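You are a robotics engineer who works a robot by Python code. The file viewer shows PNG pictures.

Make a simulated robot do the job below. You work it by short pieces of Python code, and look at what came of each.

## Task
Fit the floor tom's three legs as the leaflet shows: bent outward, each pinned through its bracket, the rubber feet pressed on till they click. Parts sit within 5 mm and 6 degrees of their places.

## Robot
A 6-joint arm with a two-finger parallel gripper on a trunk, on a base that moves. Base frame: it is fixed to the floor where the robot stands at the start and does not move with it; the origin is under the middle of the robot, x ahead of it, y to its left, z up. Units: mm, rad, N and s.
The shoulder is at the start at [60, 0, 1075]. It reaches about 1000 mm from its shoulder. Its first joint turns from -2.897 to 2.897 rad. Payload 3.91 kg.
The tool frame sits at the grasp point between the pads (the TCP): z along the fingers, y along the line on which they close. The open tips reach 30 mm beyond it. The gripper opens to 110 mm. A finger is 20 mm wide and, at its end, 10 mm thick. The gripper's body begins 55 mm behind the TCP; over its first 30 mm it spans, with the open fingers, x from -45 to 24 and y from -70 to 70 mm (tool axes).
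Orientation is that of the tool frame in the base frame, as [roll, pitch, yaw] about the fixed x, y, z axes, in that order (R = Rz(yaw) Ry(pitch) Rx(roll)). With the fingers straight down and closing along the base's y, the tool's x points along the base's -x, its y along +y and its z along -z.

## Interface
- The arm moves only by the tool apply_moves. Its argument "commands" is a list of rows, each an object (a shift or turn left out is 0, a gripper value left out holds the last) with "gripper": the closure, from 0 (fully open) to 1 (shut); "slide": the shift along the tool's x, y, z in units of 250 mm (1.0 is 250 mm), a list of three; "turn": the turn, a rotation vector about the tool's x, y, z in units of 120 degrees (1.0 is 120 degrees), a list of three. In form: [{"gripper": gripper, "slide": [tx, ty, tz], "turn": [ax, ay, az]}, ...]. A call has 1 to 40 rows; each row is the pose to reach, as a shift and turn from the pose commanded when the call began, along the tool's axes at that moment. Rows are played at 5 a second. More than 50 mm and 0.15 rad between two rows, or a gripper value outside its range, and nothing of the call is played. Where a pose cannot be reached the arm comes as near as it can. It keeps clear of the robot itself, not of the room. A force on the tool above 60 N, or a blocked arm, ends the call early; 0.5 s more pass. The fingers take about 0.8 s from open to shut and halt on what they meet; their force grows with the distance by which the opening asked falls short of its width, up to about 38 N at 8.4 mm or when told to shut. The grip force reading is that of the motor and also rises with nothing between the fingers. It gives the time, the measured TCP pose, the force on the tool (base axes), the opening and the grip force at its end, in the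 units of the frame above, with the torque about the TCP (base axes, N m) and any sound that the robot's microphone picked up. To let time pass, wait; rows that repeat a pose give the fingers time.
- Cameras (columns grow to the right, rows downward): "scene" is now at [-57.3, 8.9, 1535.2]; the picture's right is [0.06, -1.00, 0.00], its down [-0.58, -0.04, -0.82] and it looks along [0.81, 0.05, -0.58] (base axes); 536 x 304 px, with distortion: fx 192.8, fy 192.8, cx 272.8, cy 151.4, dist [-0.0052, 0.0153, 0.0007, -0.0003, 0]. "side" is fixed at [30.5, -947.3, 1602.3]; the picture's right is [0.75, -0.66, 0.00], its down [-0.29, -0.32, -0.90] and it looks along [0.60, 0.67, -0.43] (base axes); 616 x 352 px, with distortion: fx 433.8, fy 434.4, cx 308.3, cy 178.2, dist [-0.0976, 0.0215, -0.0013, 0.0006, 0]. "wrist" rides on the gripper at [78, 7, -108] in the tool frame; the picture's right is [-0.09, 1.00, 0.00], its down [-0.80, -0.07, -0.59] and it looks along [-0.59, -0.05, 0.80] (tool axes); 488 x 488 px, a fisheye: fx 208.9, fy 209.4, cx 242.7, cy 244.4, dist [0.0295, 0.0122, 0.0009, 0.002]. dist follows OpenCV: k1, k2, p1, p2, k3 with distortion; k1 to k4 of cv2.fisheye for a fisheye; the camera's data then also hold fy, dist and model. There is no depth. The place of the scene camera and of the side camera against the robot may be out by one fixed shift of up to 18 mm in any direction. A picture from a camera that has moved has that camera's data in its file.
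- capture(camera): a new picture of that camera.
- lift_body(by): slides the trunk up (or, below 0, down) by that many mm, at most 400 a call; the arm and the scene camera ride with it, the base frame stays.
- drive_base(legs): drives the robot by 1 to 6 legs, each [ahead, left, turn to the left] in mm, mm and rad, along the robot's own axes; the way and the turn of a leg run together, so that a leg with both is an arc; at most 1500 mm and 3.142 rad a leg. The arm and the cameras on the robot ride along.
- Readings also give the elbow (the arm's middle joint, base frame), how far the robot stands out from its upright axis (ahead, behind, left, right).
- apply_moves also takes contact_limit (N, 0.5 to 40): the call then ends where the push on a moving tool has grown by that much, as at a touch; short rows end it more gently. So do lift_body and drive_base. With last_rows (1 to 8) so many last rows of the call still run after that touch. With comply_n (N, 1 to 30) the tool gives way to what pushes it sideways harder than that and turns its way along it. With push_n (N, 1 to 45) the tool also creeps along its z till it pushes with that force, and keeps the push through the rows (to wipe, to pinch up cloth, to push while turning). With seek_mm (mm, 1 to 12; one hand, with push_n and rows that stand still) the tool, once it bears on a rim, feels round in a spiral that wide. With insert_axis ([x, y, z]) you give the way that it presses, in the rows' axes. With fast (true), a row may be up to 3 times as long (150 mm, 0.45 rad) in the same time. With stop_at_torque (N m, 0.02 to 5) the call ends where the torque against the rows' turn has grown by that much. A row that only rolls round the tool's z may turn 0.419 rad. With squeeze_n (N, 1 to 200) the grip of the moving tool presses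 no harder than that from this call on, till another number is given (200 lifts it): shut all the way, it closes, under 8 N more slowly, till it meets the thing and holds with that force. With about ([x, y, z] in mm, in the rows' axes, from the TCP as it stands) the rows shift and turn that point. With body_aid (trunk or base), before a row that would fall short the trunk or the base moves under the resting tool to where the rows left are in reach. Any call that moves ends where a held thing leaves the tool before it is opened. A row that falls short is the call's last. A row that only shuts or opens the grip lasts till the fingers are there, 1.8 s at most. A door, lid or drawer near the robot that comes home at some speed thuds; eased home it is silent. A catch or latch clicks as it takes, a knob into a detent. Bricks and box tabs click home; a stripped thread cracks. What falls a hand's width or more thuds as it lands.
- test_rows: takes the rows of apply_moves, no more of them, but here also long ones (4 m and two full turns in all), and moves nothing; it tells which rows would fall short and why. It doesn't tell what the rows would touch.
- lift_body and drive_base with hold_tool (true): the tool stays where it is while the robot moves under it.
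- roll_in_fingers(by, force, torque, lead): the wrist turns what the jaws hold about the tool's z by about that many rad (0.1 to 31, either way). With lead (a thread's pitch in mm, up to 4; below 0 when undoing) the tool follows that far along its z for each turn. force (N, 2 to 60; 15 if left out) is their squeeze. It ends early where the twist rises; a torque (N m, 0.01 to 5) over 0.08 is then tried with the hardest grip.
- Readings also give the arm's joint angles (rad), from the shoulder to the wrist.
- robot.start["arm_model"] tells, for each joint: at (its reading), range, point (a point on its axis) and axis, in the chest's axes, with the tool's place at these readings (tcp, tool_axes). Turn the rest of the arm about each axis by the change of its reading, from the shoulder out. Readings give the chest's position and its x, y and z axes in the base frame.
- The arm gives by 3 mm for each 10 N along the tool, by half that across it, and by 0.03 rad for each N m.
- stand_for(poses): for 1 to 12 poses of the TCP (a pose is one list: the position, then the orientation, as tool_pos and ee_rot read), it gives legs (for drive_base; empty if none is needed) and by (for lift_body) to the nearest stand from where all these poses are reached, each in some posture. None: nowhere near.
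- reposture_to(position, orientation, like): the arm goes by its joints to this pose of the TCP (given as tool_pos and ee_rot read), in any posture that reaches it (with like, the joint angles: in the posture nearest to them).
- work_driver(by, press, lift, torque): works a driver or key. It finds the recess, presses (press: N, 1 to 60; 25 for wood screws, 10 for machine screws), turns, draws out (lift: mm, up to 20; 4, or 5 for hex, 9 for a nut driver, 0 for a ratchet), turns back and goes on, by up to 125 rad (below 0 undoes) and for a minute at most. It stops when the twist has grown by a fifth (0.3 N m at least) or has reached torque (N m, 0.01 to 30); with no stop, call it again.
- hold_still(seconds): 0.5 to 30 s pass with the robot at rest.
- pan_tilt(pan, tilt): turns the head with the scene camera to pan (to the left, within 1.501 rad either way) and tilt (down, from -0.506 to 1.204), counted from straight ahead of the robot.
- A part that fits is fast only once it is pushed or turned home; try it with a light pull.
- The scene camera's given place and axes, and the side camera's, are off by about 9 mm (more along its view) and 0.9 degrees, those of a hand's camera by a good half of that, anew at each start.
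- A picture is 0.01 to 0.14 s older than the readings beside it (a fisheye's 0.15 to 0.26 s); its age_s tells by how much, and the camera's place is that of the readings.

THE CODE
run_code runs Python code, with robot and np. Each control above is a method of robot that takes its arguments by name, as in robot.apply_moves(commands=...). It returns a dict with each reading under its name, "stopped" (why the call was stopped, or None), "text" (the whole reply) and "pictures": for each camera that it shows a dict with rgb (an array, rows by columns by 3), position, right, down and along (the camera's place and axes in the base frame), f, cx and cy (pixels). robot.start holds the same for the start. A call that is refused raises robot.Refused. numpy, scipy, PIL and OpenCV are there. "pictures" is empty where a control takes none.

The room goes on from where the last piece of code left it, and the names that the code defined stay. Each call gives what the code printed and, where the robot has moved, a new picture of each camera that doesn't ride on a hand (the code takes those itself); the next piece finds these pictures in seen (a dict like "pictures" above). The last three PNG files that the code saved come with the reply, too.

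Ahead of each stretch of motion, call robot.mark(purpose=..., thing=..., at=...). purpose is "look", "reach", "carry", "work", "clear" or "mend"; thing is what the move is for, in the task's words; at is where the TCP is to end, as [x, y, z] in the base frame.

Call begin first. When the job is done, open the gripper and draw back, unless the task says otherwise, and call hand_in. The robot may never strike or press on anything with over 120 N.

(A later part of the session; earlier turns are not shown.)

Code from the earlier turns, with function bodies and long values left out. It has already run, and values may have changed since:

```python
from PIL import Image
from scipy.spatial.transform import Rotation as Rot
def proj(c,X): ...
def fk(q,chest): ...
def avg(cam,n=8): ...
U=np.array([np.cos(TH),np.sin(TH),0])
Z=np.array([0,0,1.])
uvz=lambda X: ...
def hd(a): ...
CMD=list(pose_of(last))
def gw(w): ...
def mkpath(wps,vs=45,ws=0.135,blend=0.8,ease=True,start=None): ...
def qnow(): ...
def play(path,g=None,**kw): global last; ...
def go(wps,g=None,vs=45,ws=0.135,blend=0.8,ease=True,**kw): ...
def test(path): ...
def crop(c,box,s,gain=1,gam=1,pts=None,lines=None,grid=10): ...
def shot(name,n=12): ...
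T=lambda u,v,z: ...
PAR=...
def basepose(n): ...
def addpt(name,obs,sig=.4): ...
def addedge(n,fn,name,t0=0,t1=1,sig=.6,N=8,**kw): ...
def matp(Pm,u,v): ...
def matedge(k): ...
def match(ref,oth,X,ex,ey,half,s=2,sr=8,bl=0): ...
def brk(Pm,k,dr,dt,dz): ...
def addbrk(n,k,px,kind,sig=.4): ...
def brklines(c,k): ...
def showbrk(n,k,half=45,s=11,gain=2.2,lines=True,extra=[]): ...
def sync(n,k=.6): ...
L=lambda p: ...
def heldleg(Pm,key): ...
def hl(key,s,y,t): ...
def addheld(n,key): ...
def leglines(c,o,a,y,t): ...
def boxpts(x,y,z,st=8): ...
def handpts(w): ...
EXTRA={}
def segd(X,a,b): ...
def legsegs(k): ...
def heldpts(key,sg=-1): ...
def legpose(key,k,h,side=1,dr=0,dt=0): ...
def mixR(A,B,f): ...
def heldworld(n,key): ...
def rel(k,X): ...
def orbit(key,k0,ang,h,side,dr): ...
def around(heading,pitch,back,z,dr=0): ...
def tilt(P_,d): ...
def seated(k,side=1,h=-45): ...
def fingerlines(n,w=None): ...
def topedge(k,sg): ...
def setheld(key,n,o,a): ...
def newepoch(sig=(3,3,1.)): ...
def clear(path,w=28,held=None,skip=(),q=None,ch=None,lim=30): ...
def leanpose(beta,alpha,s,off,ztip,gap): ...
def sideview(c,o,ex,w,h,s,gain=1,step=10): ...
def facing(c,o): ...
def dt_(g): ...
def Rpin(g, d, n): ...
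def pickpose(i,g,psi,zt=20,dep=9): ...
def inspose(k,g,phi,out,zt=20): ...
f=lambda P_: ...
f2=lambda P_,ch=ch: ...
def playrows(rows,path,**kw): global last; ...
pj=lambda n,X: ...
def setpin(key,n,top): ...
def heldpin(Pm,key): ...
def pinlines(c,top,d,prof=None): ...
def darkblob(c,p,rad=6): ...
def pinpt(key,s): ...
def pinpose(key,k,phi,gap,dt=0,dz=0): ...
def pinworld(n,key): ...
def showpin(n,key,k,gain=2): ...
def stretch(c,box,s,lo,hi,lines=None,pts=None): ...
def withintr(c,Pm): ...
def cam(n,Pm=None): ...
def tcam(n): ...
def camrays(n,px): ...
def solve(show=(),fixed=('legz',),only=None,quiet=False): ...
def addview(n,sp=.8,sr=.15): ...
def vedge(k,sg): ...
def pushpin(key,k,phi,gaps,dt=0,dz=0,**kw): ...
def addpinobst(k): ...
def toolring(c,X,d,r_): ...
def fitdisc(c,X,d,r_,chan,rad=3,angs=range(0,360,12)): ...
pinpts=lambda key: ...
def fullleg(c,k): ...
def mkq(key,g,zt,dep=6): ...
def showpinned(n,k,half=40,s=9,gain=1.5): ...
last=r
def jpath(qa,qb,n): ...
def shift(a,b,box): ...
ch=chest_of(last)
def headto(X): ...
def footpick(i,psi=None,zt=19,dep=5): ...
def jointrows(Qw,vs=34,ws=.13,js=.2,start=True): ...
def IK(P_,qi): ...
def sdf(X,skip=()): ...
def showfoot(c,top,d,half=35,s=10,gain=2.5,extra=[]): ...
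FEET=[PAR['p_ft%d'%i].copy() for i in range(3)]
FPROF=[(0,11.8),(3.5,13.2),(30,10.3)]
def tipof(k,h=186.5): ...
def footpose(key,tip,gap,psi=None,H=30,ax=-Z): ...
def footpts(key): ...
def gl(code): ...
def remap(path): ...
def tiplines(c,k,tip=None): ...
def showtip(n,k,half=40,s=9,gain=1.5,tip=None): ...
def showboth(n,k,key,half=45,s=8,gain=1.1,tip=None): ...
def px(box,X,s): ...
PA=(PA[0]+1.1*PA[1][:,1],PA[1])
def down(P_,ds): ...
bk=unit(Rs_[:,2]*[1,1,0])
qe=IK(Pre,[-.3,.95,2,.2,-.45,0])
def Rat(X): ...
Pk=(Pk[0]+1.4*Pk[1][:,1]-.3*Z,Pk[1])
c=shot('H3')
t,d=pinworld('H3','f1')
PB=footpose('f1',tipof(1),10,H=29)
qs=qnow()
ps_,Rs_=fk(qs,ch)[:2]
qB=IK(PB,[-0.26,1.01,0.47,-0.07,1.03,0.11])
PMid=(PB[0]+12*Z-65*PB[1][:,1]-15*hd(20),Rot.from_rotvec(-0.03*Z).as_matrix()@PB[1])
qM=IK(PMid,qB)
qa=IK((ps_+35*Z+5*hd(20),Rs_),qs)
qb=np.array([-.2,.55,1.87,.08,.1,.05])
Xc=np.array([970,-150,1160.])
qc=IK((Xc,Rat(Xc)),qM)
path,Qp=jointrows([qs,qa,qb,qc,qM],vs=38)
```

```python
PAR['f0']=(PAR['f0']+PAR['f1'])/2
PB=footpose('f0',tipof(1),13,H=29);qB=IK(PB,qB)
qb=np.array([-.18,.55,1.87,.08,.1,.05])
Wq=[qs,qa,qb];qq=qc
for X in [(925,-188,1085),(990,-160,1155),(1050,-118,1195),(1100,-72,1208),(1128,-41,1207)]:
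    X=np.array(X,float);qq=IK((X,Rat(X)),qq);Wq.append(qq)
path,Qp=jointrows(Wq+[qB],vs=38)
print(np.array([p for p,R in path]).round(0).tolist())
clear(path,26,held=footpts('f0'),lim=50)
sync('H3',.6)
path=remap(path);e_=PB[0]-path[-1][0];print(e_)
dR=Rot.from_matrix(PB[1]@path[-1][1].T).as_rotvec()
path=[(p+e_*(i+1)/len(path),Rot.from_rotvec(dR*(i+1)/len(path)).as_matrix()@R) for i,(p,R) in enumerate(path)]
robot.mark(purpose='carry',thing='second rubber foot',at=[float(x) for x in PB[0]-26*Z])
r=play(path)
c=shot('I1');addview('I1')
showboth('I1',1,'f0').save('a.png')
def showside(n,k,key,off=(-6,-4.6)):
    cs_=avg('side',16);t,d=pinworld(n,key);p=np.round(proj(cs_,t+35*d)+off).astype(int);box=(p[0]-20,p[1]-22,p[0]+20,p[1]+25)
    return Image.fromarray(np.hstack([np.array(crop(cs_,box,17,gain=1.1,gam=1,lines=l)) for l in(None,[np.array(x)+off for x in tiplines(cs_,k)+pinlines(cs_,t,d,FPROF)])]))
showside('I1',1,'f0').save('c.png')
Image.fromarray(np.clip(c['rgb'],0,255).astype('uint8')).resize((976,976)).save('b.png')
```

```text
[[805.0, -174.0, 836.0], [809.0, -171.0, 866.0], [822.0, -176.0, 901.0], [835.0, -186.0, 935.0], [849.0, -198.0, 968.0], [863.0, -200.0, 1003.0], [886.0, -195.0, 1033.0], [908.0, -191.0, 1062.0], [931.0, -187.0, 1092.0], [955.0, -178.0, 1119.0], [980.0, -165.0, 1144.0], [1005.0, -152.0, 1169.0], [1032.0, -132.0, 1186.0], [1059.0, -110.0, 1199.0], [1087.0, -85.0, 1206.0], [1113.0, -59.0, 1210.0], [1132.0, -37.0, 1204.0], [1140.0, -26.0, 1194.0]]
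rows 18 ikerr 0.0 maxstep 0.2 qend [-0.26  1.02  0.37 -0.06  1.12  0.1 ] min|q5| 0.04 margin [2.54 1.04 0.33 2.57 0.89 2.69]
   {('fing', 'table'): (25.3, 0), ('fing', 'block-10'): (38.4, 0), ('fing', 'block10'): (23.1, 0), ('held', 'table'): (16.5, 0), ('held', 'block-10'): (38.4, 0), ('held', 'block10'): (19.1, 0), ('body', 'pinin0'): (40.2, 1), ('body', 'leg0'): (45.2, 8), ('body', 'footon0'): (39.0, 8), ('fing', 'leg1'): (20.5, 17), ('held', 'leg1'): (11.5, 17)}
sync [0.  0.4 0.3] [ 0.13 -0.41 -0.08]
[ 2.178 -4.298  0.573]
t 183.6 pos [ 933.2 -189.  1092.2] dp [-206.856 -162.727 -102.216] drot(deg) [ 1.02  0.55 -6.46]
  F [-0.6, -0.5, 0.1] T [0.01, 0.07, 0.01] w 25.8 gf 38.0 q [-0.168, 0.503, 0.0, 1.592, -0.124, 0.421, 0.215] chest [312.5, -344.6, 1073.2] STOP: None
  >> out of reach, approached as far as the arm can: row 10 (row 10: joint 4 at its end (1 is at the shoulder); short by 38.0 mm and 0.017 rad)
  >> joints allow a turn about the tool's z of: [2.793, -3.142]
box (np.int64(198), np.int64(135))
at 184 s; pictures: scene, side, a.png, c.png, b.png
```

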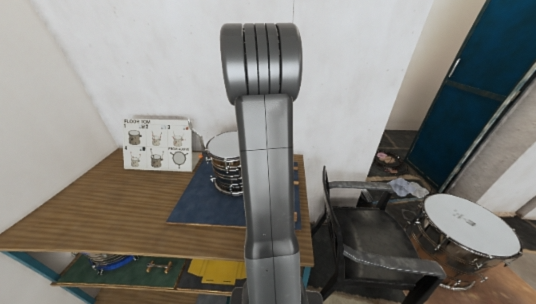

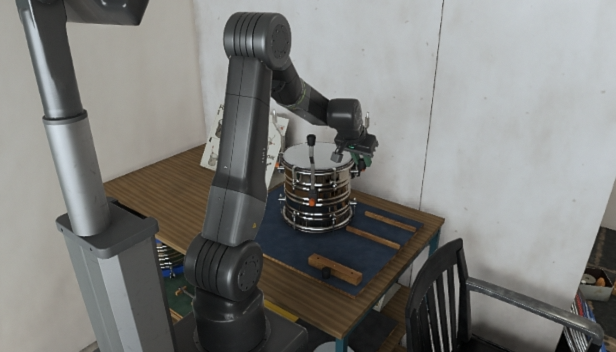

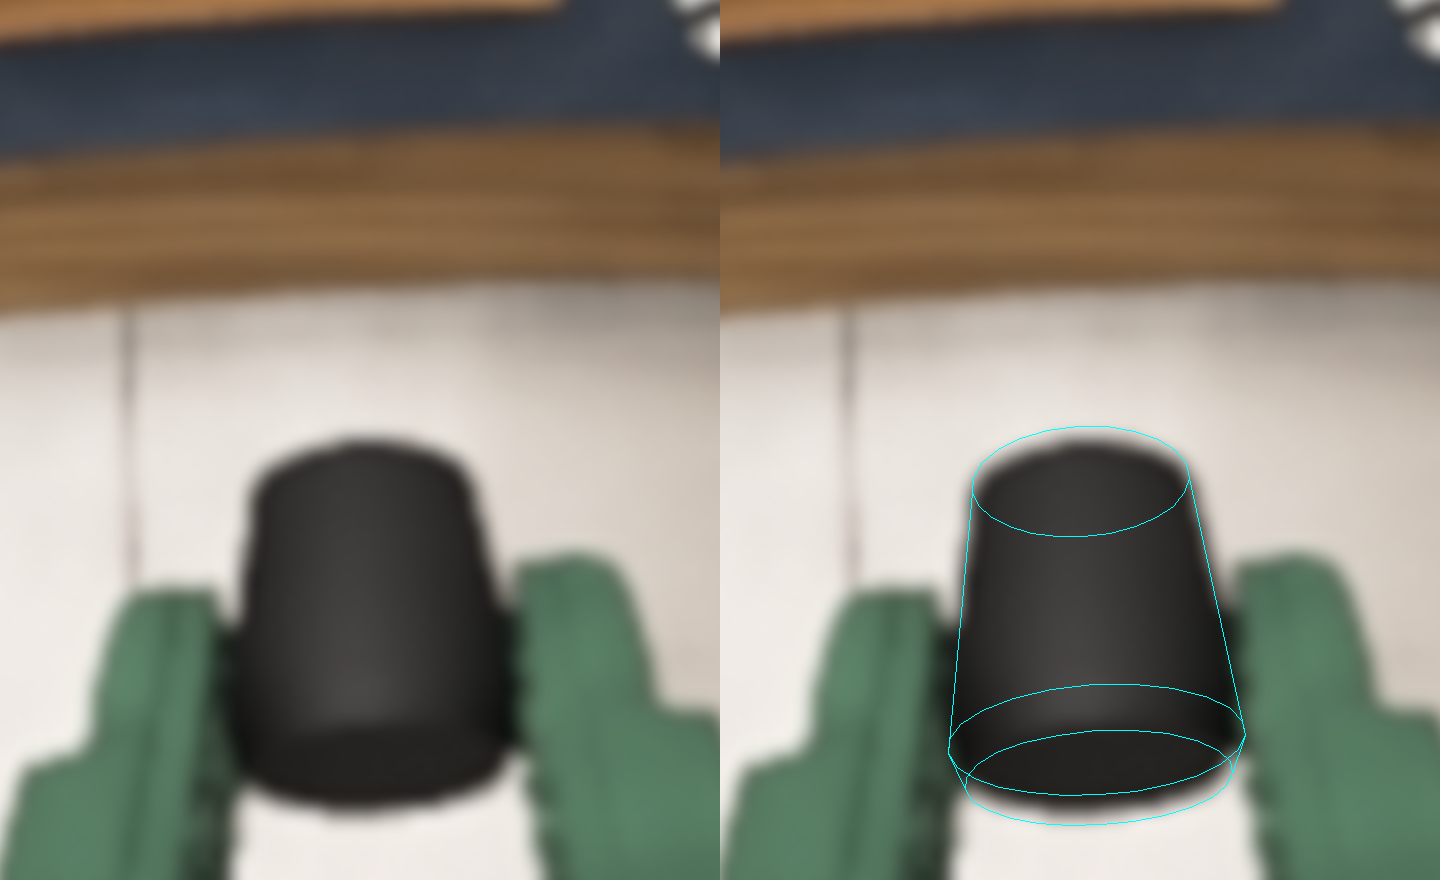

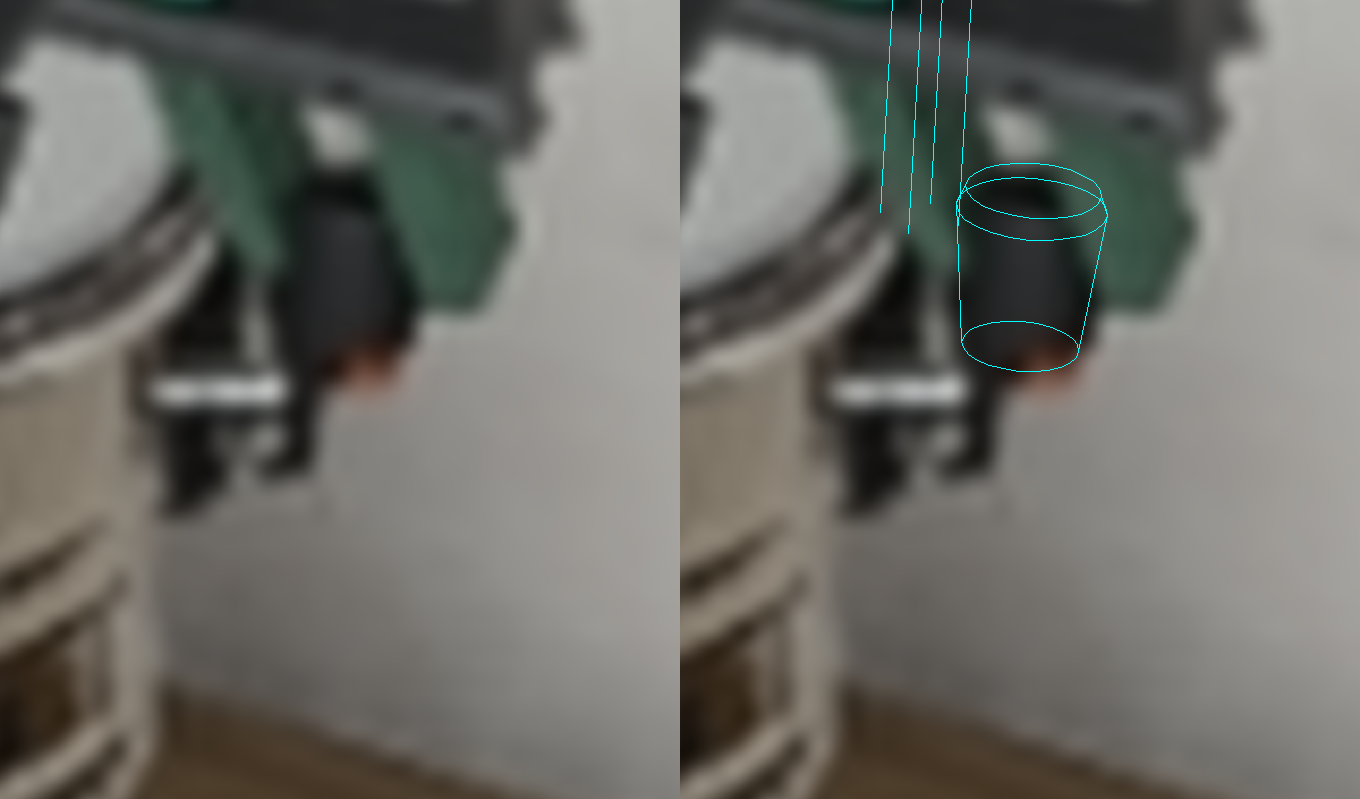

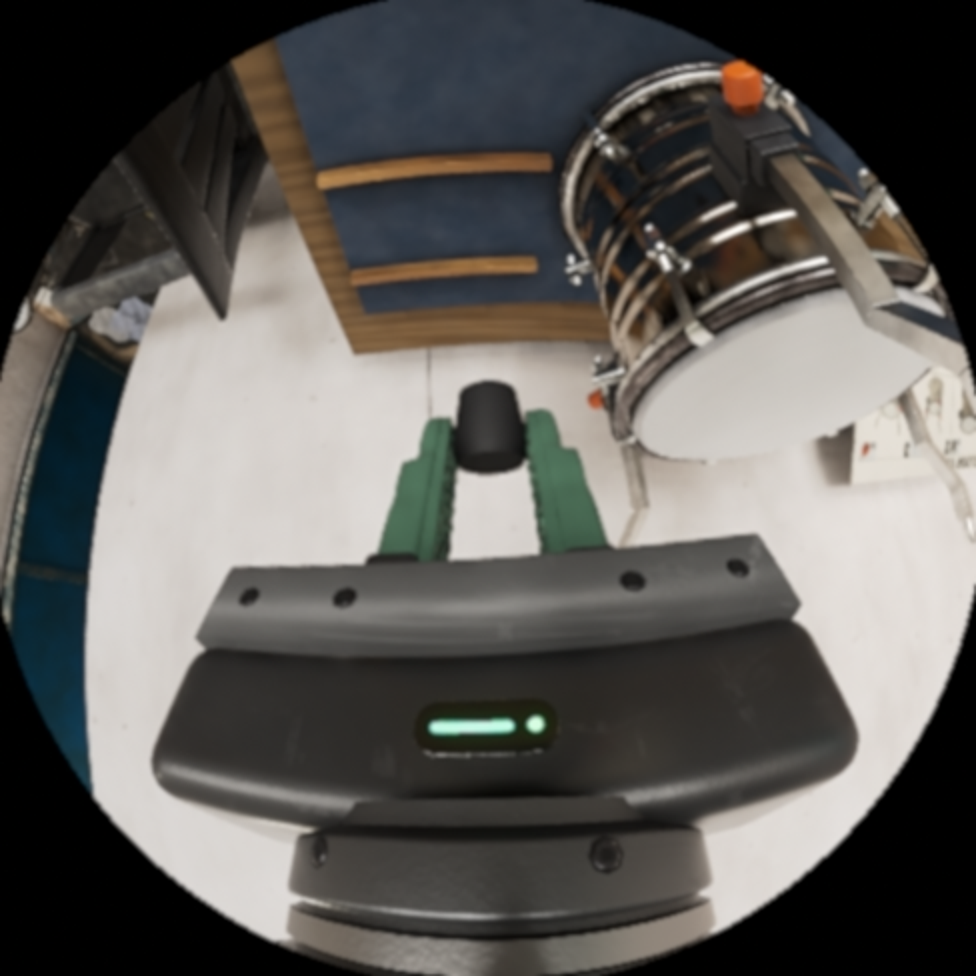

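```python
CMD[0],CMD[1]=basepose('I1')
path=mkpath([(np.array([1040,-122,1192.]),Rat((1040,-122,1192))),(np.array([1120,-48,1205.]),PB[1]),PB],vs=36)
print(np.array([p for p,R in path]).round(0).tolist())
clear(path,26,held=footpts('f0'),lim=50)
test(path+down(PB,[10,20,35]))
```

```text
[[943.0, -182.0, 1102.0], [963.0, -170.0, 1120.0], [987.0, -155.0, 1142.0], [1010.0, -140.0, 1164.0], [1034.0, -124.0, 1182.0], [1059.0, -104.0, 1193.0], [1084.0, -81.0, 1199.0], [1109.0, -58.0, 1201.0], [1130.0, -37.0, 1198.0], [1140.0, -26.0, 1194.0]]
rows 10 ikerr 0.0 maxstep 0.17 qend [-0.26  1.02  0.37 -0.06  1.12  0.1 ] min|q5| 0.46 margin [2.6  1.04 0.33 2.74 0.88 2.79]
   {('body', 'leg0'): (48.0, 0), ('body', 'footon0'): (40.6, 0), ('fing', 'leg1'): (20.5, 9), ('held', 'leg1'): (11.5, 9)}
every row is in reach
at 184 s; pictures: scene, side
```

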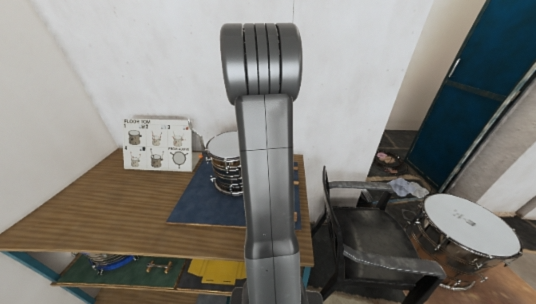

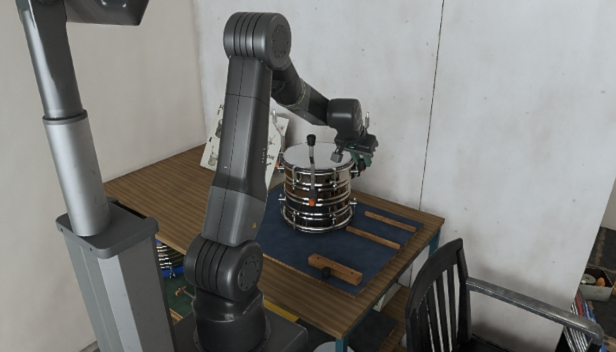

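```python
r=play(path)
c=shot('I2');addview('I2')
t,d=pinworld('I2','f0');print(rel(1,t+28*d),d)
showboth('I2',1,'f0').save('a.png')
showside('I2',1,'f0').save('c.png')
Image.fromarray(np.clip(c['rgb'],0,255).astype('uint8')).resize((976,976)).save('b.png')
```

```text
t 186.1 pos [1139.   -22.5 1197.1] dp [-1.056  3.773  2.684] drot(deg) [-0.14 -0.46 -0.07]
  F [0.6, 1.0, 0.6] T [0.0, 0.0, 0.03] w 25.8 gf 37.8 q [-0.265, 1.014, 0.0, 0.375, -0.07, 1.115, 0.106] chest [313.2, -343.7, 1073.2] STOP: None
  >> joints allow a turn about the tool's z of: [2.793, -2.967]
[ 33.591   2.735 202.984] [ 0.008 -0.003 -1.   ]
box (np.int64(198), np.int64(135))
at 186 s; pictures: scene, side, a.png, c.png, b.png
```

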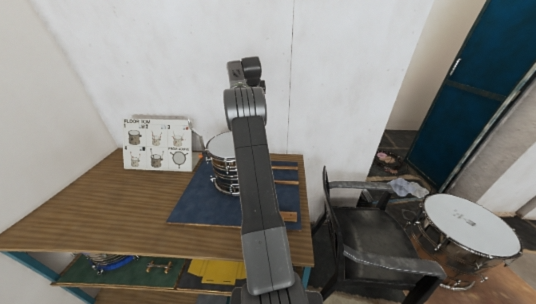

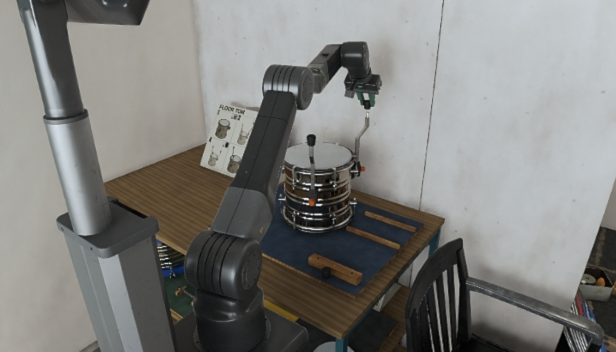

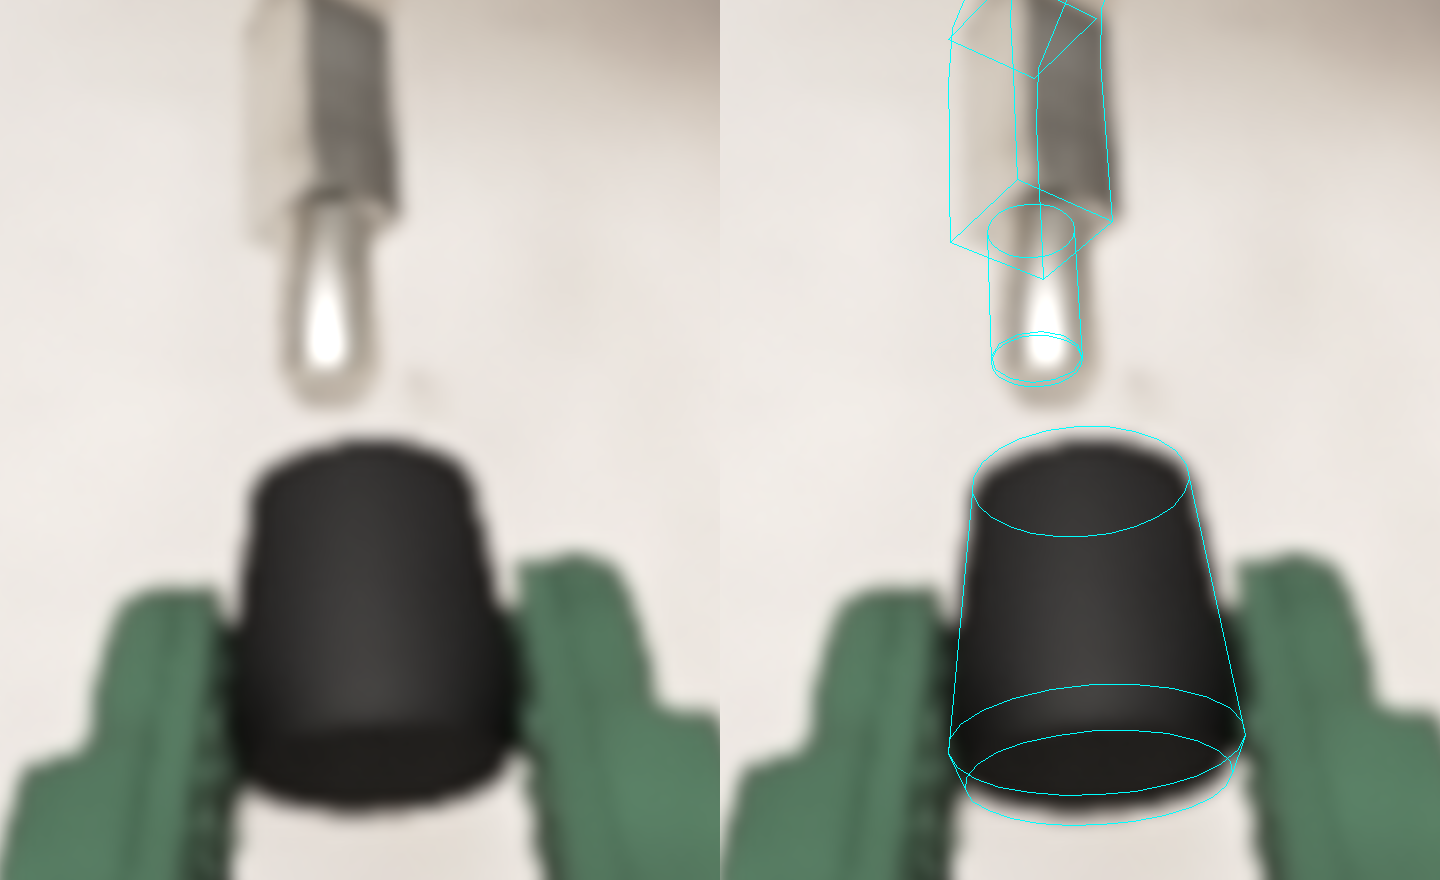

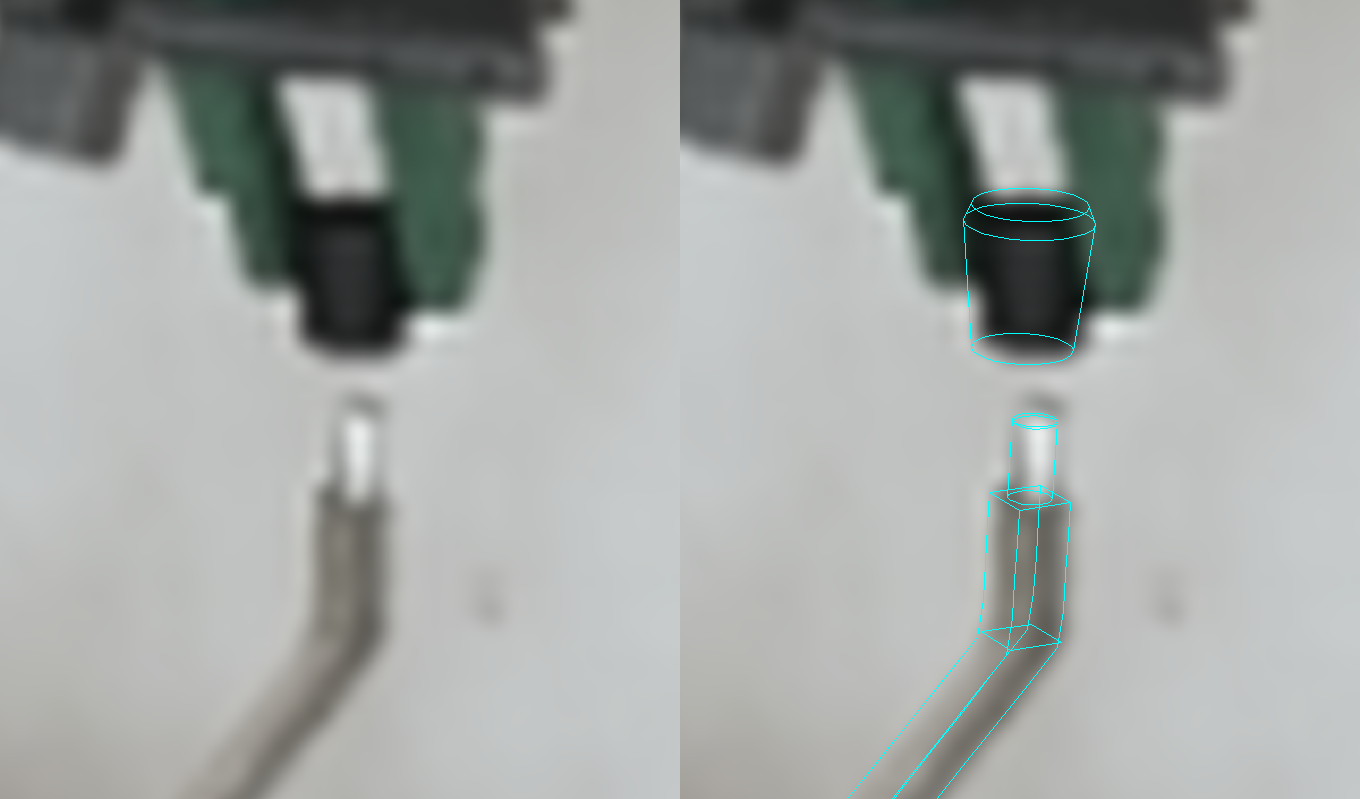

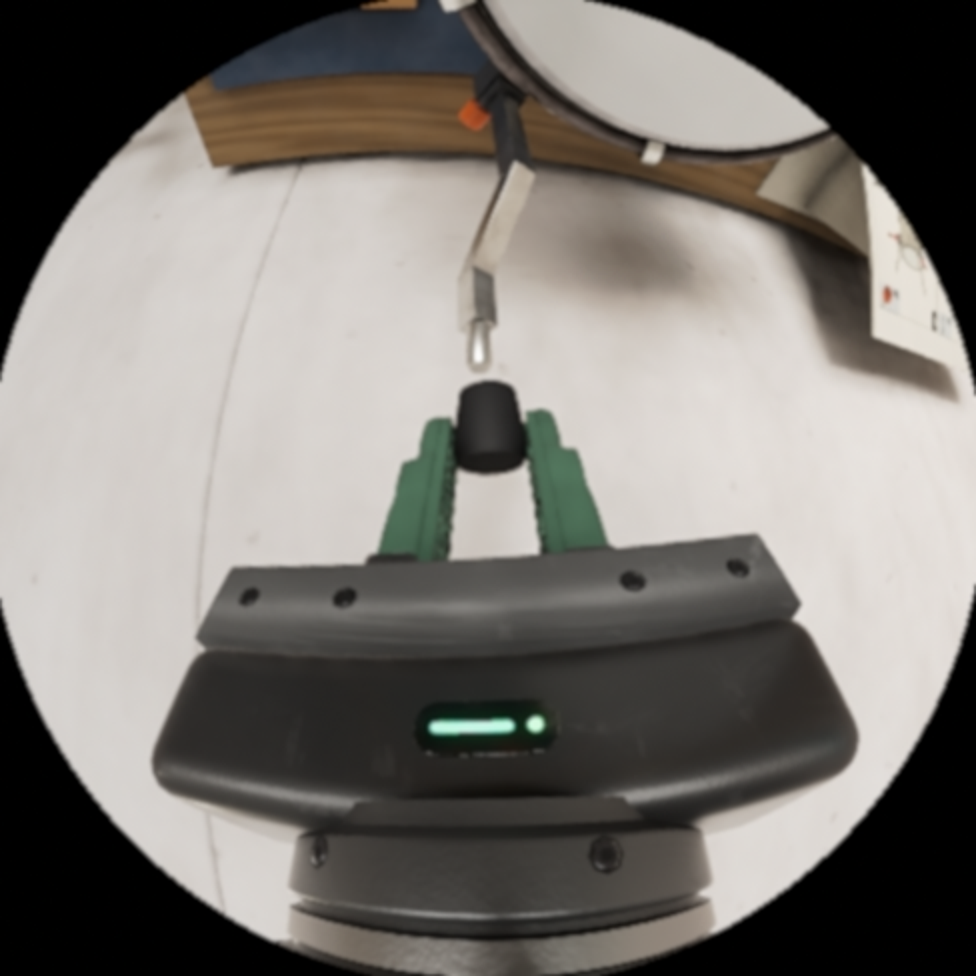

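```python
e_=(tipof(1)+1.1*PB[1][:,1]-(t+28*d))*[1,1,0];print(e_,e_@PB[1][:,1])
PB=(PB[0]+e_,PB[1])
r=play(down(PB,[4,8]))
c=shot('I3');addview('I3')
t,d=pinworld('I3','f0');print(rel(1,t+28*d),d)
showboth('I3',1,'f0').save('a.png')
showside('I3',1,'f0').save('c.png')
```

```text
[ 0.968 -2.353 -0.   ] -2.5445264512493027
t 186.9 pos [1140.7  -24.6 1186.8] dp [-0.324  4.026  0.384] drot(deg) [-0.14 -0.46 -0.07]
  F [0.1, -0.1, -0.6] T [0.01, -0.02, -0.02] w 25.8 gf 38.0 q [-0.262, 1.012, 0.0, 0.403, -0.068, 1.089, 0.103] chest [313.3, -343.7, 1073.2] STOP: None
  >> joints allow a turn about the tool's z of: [2.793, -2.967]
[ 35.936   0.677 193.708] [ 0.008 -0.003 -1.   ]
box (np.int64(198), np.int64(135))
at 187 s; pictures: scene, side, a.png, c.png
```

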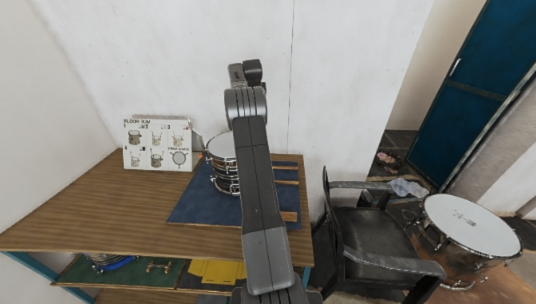

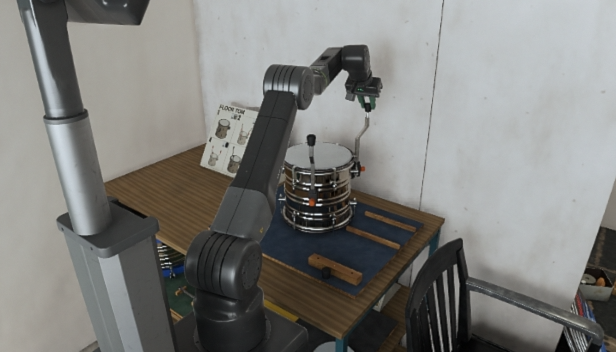

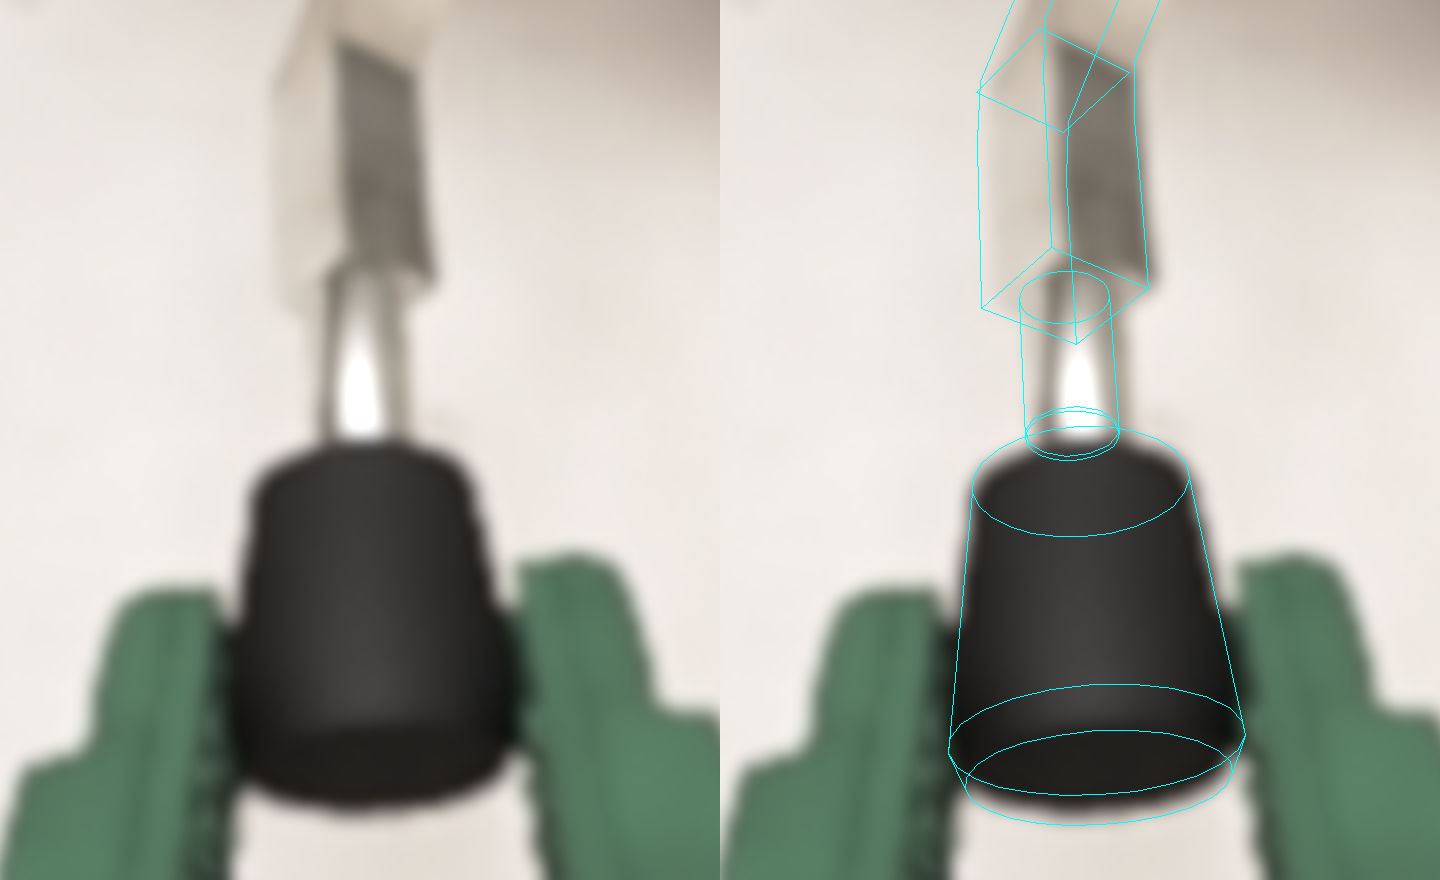

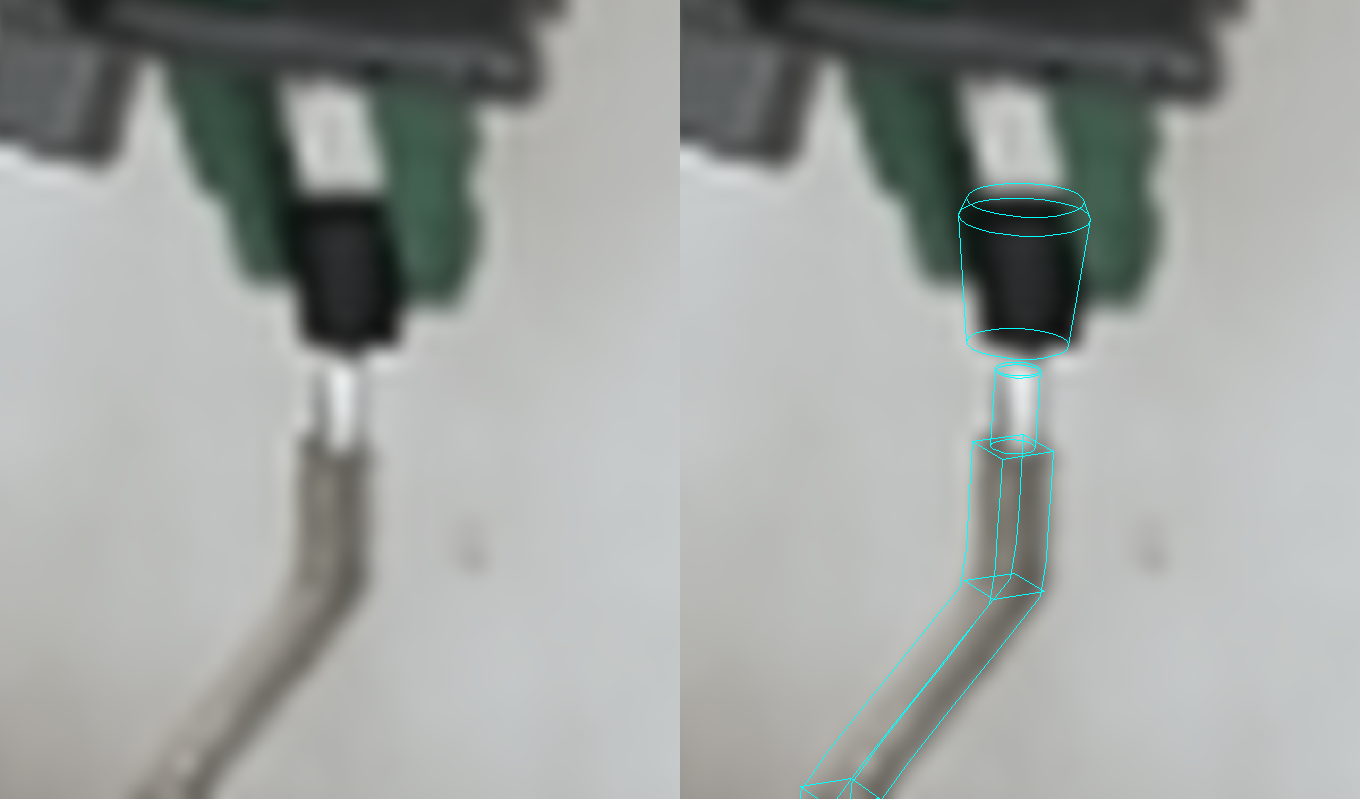

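```python
PB=(PB[0]+.5*PB[1][:,1],PB[1])
robot.mark(purpose='work',thing='second rubber foot',at=[float(x) for x in PB[0]-26*Z])
z0=last['tool_pos'][2]
r=play(down(PB,[10,12.5,15,18,21,24,26,28,30,32,34,36]),contact_limit=15)
c=shot('I4');addview('I4')
t,d=pinworld('I4','f0');print(rel(1,t+28*d),d,8+z0-last['tool_pos'][2])
showboth('I4',1,'f0').save('a.png')
showside('I4',1,'f0').save('c.png')
```

```text
t 190.1 pos [1138.1  -25.5 1168.5] dp [-2.738  2.662 10.084] drot(deg) [ 0.07 -0.99 -0.13]
  F [0.2, -0.1, 1.9] T [-0.01, -0.07, 0.02] w 25.8 gf 37.6 q [-0.262, 1.004, 0.0, 0.475, -0.072, 1.016, 0.11] chest [313.1, -343.8, 1073.1] STOP: stopped in row 12: the force on the tool changed by as much as was asked; the commanded pose now lies on the row's line, as far along as the tool got
  >> joints allow a turn about the tool's z of: [2.793, -2.967]
  >> heard: snap
  >> stopped in row 12: the force on the tool changed by as much as was asked; the commanded pose now lies on the row's line, as far along as the tool got
[ 34.4     0.181 175.357] [ 0.016  0.001 -1.   ] 26.299999999999955
box (np.int64(198), np.int64(135))
at 190 s; pictures: scene, side, a.png, c.png
```

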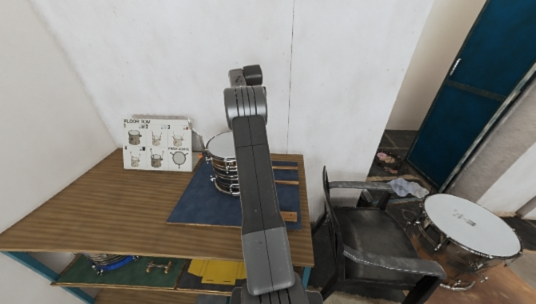

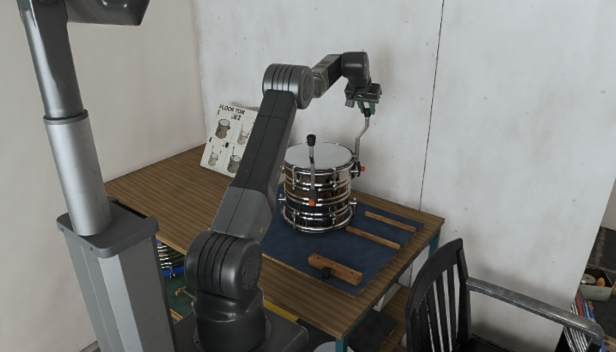

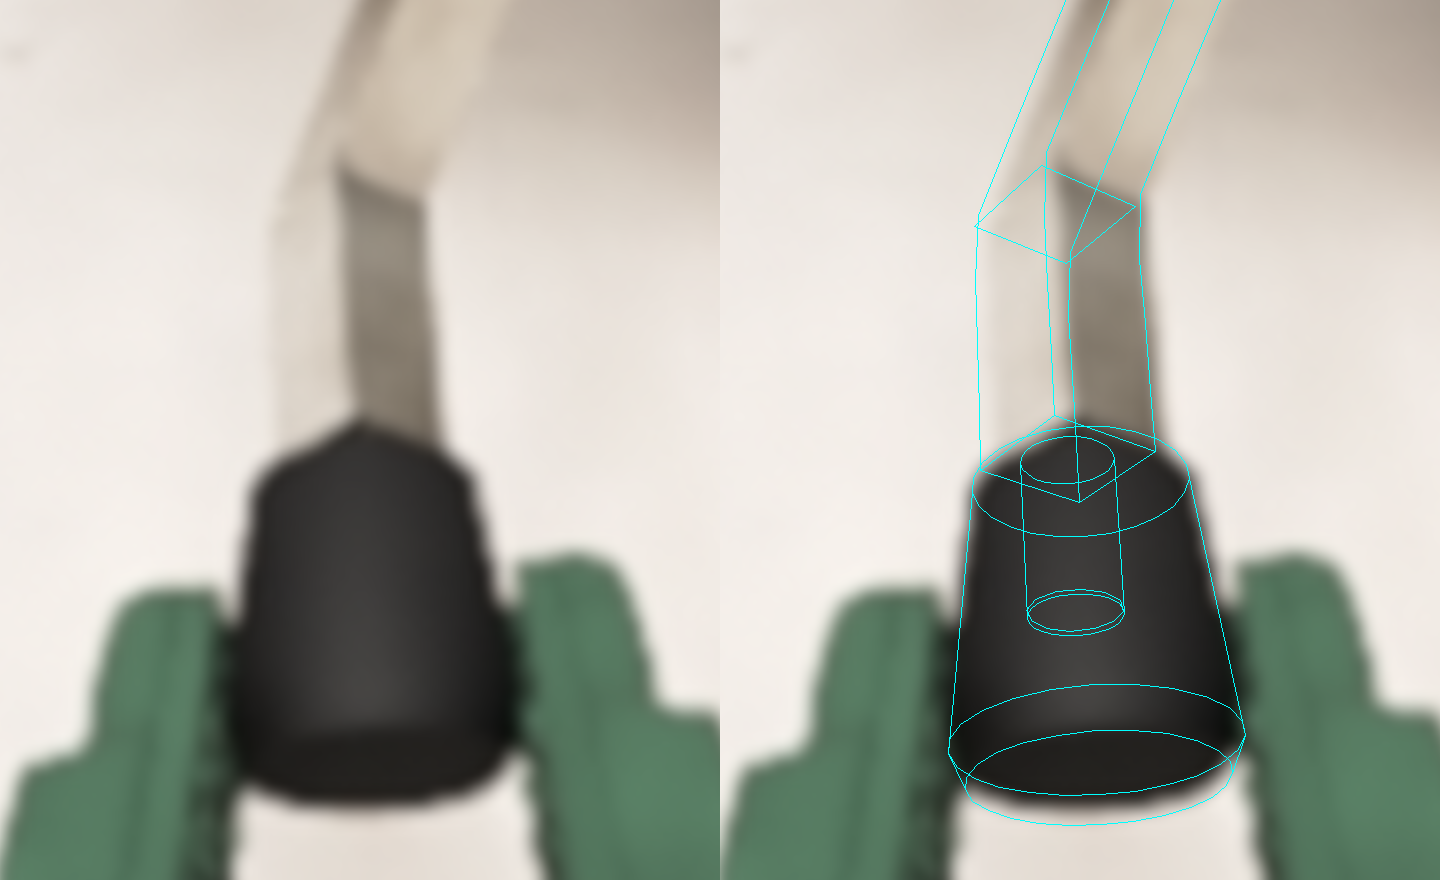

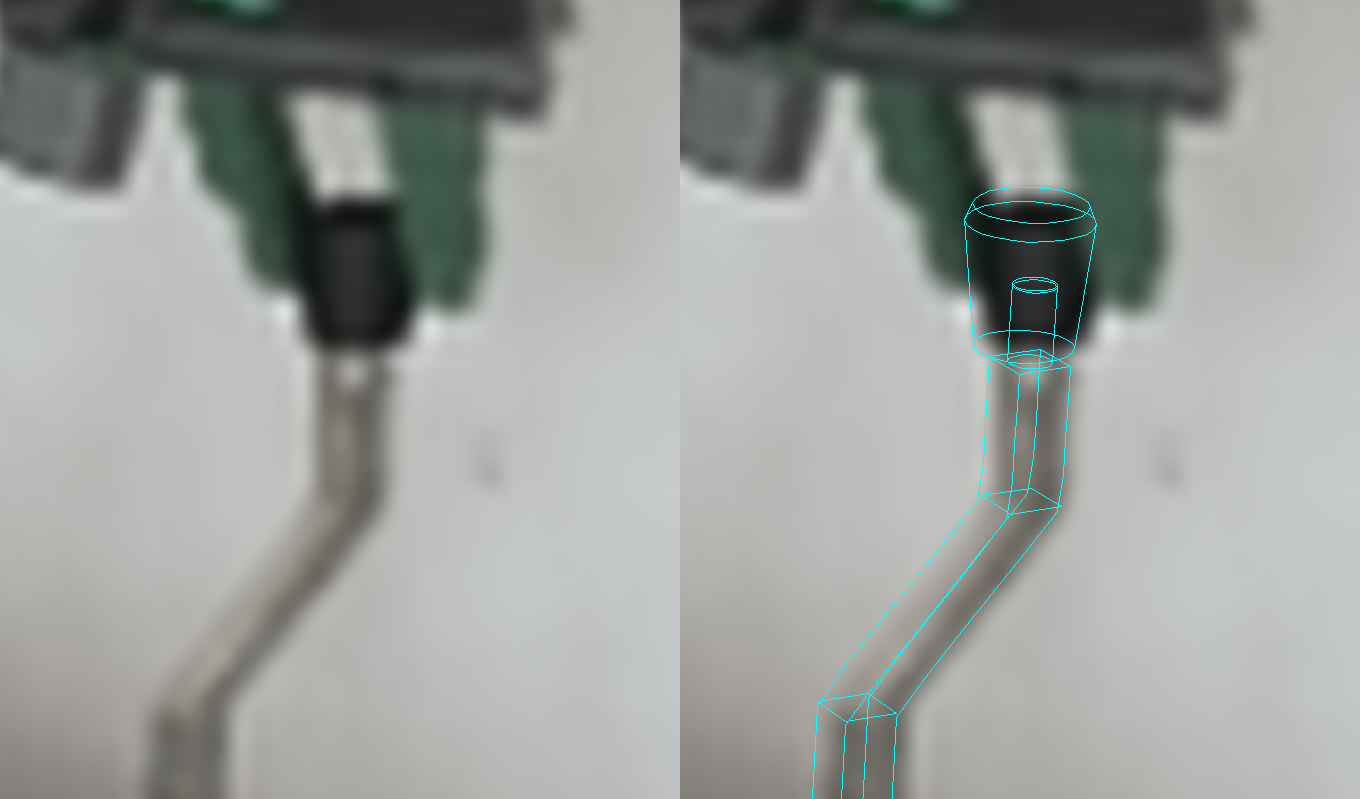

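```python
CMD[0],CMD[1]=PB[0]-26.5*Z,PB[1]
r=play(down(PB,[24.5,23.3,23.3]))
c=shot('I5',6);addview('I5')
showboth('I5',1,'f0').save('a.png')
EXTRA['footon1']=(brk(PAR,1,36,0,182),brk(PAR,1,36,0,197),14)
for zt,dep,psi in[(17,4.5,None),(19,4.5,12),(21,4.5,12)]:
    Pk=footpick(2,psi=psi,zt=zt,dep=dep)
    H_=handpts(38)['fing']@Pk[1].T+Pk[0];print(zt,'max u of fingers below 809:',(H_[H_[:,2]<809]@U).max().round(1),'min z',H_[:,2].min().round(1))
    clear([Pk],38,q=np.array([-.2,.95,2.2,.2,-.7,0]))
print(EXTRA['block-10'],uvz(EXTRA['block-10'][0]),uvz(EXTRA['block-10'][1]))
c=cam('H1');p=np.round(proj(c,FEET[2])).astype(int)
ln=pinlines(c,FEET[2],-Z,FPROF)+[proj(c,np.array([T(u_,v_,z_) for v_ in range(-470,-300,10)])) for u_,z_ in[(699,808),(731,808),(699,780.5)]]
crop(c,(p[0]-80,p[1]-50,p[0]+140,p[1]+70),6,gain=2,gam=.8,lines=ln).save('b.png')
```

```text
t 190.9 pos [1139.3  -25.5 1168.9] dp [-1.538  2.662 -2.216] drot(deg) [-0.19 -0.48 -0.16]
  F [-0.2, 0.1, -2.2] T [0.02, -0.04, 0.02] w 25.8 gf 38.3 q [-0.262, 1.009, 0.0, 0.461, -0.07, 1.037, 0.108] chest [313.5, -343.5, 1073.2] STOP: None
  >> joints allow a turn about the tool's z of: [2.793, -2.967]
box (np.int64(198), np.int64(135))
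17 max u of fingers below 809: 697.5 min z 789.8
rows 1 ikerr 0.0 maxstep 0.08 qend [-0.28  1.02  2.2   0.22 -0.71  0.03] min|q5| 0.71 margin [2.58 1.04 0.45 2.64 1.3  2.97]
   {('fing', 'table'): (8.8, 0), ('fing', 'foot2'): (1.4, 0), ('fing', 'block-10'): (1.4, 0), ('fing', 'block10'): (21.3, 0)}
19 max u of fingers below 809: 695.1 min z 791.4
rows 1 ikerr 0.0 maxstep 0.1 qend [-0.3   1.02  2.2   0.28 -0.7   0.03] min|q5| 0.7 margin [2.56 1.04 0.46 2.58 1.31 2.97]
   {('fing', 'table'): (10.4, 0), ('fing', 'foot2'): (1.4, 0), ('fing', 'block-10'): (4.2, 0), ('fing', 'block10'): (23.8, 0)}
21 max u of fingers below 809: 693.9 min z 793.1
rows 1 ikerr 0.0 maxstep 0.1 qend [-0.3   1.01  2.2   0.28 -0.7   0.03] min|q5| 0.7 margin [2.56 1.05 0.45 2.58 1.31 2.97]
   {('fing', 'table'): (12.1, 0), ('fing', 'foot2'): (1.4, 0), ('fing', 'block-10'): (5.9, 0), ('fing', 'block10'): (25.2, 0)}
(array([ 754.609, -154.484,  800.   ]), array([ 787.998, -321.185,  800.   ]), 6) [ 706. -308.  800.] [ 704. -478.  800.]
at 191 s; pictures: scene, side, a.png, b.png
```

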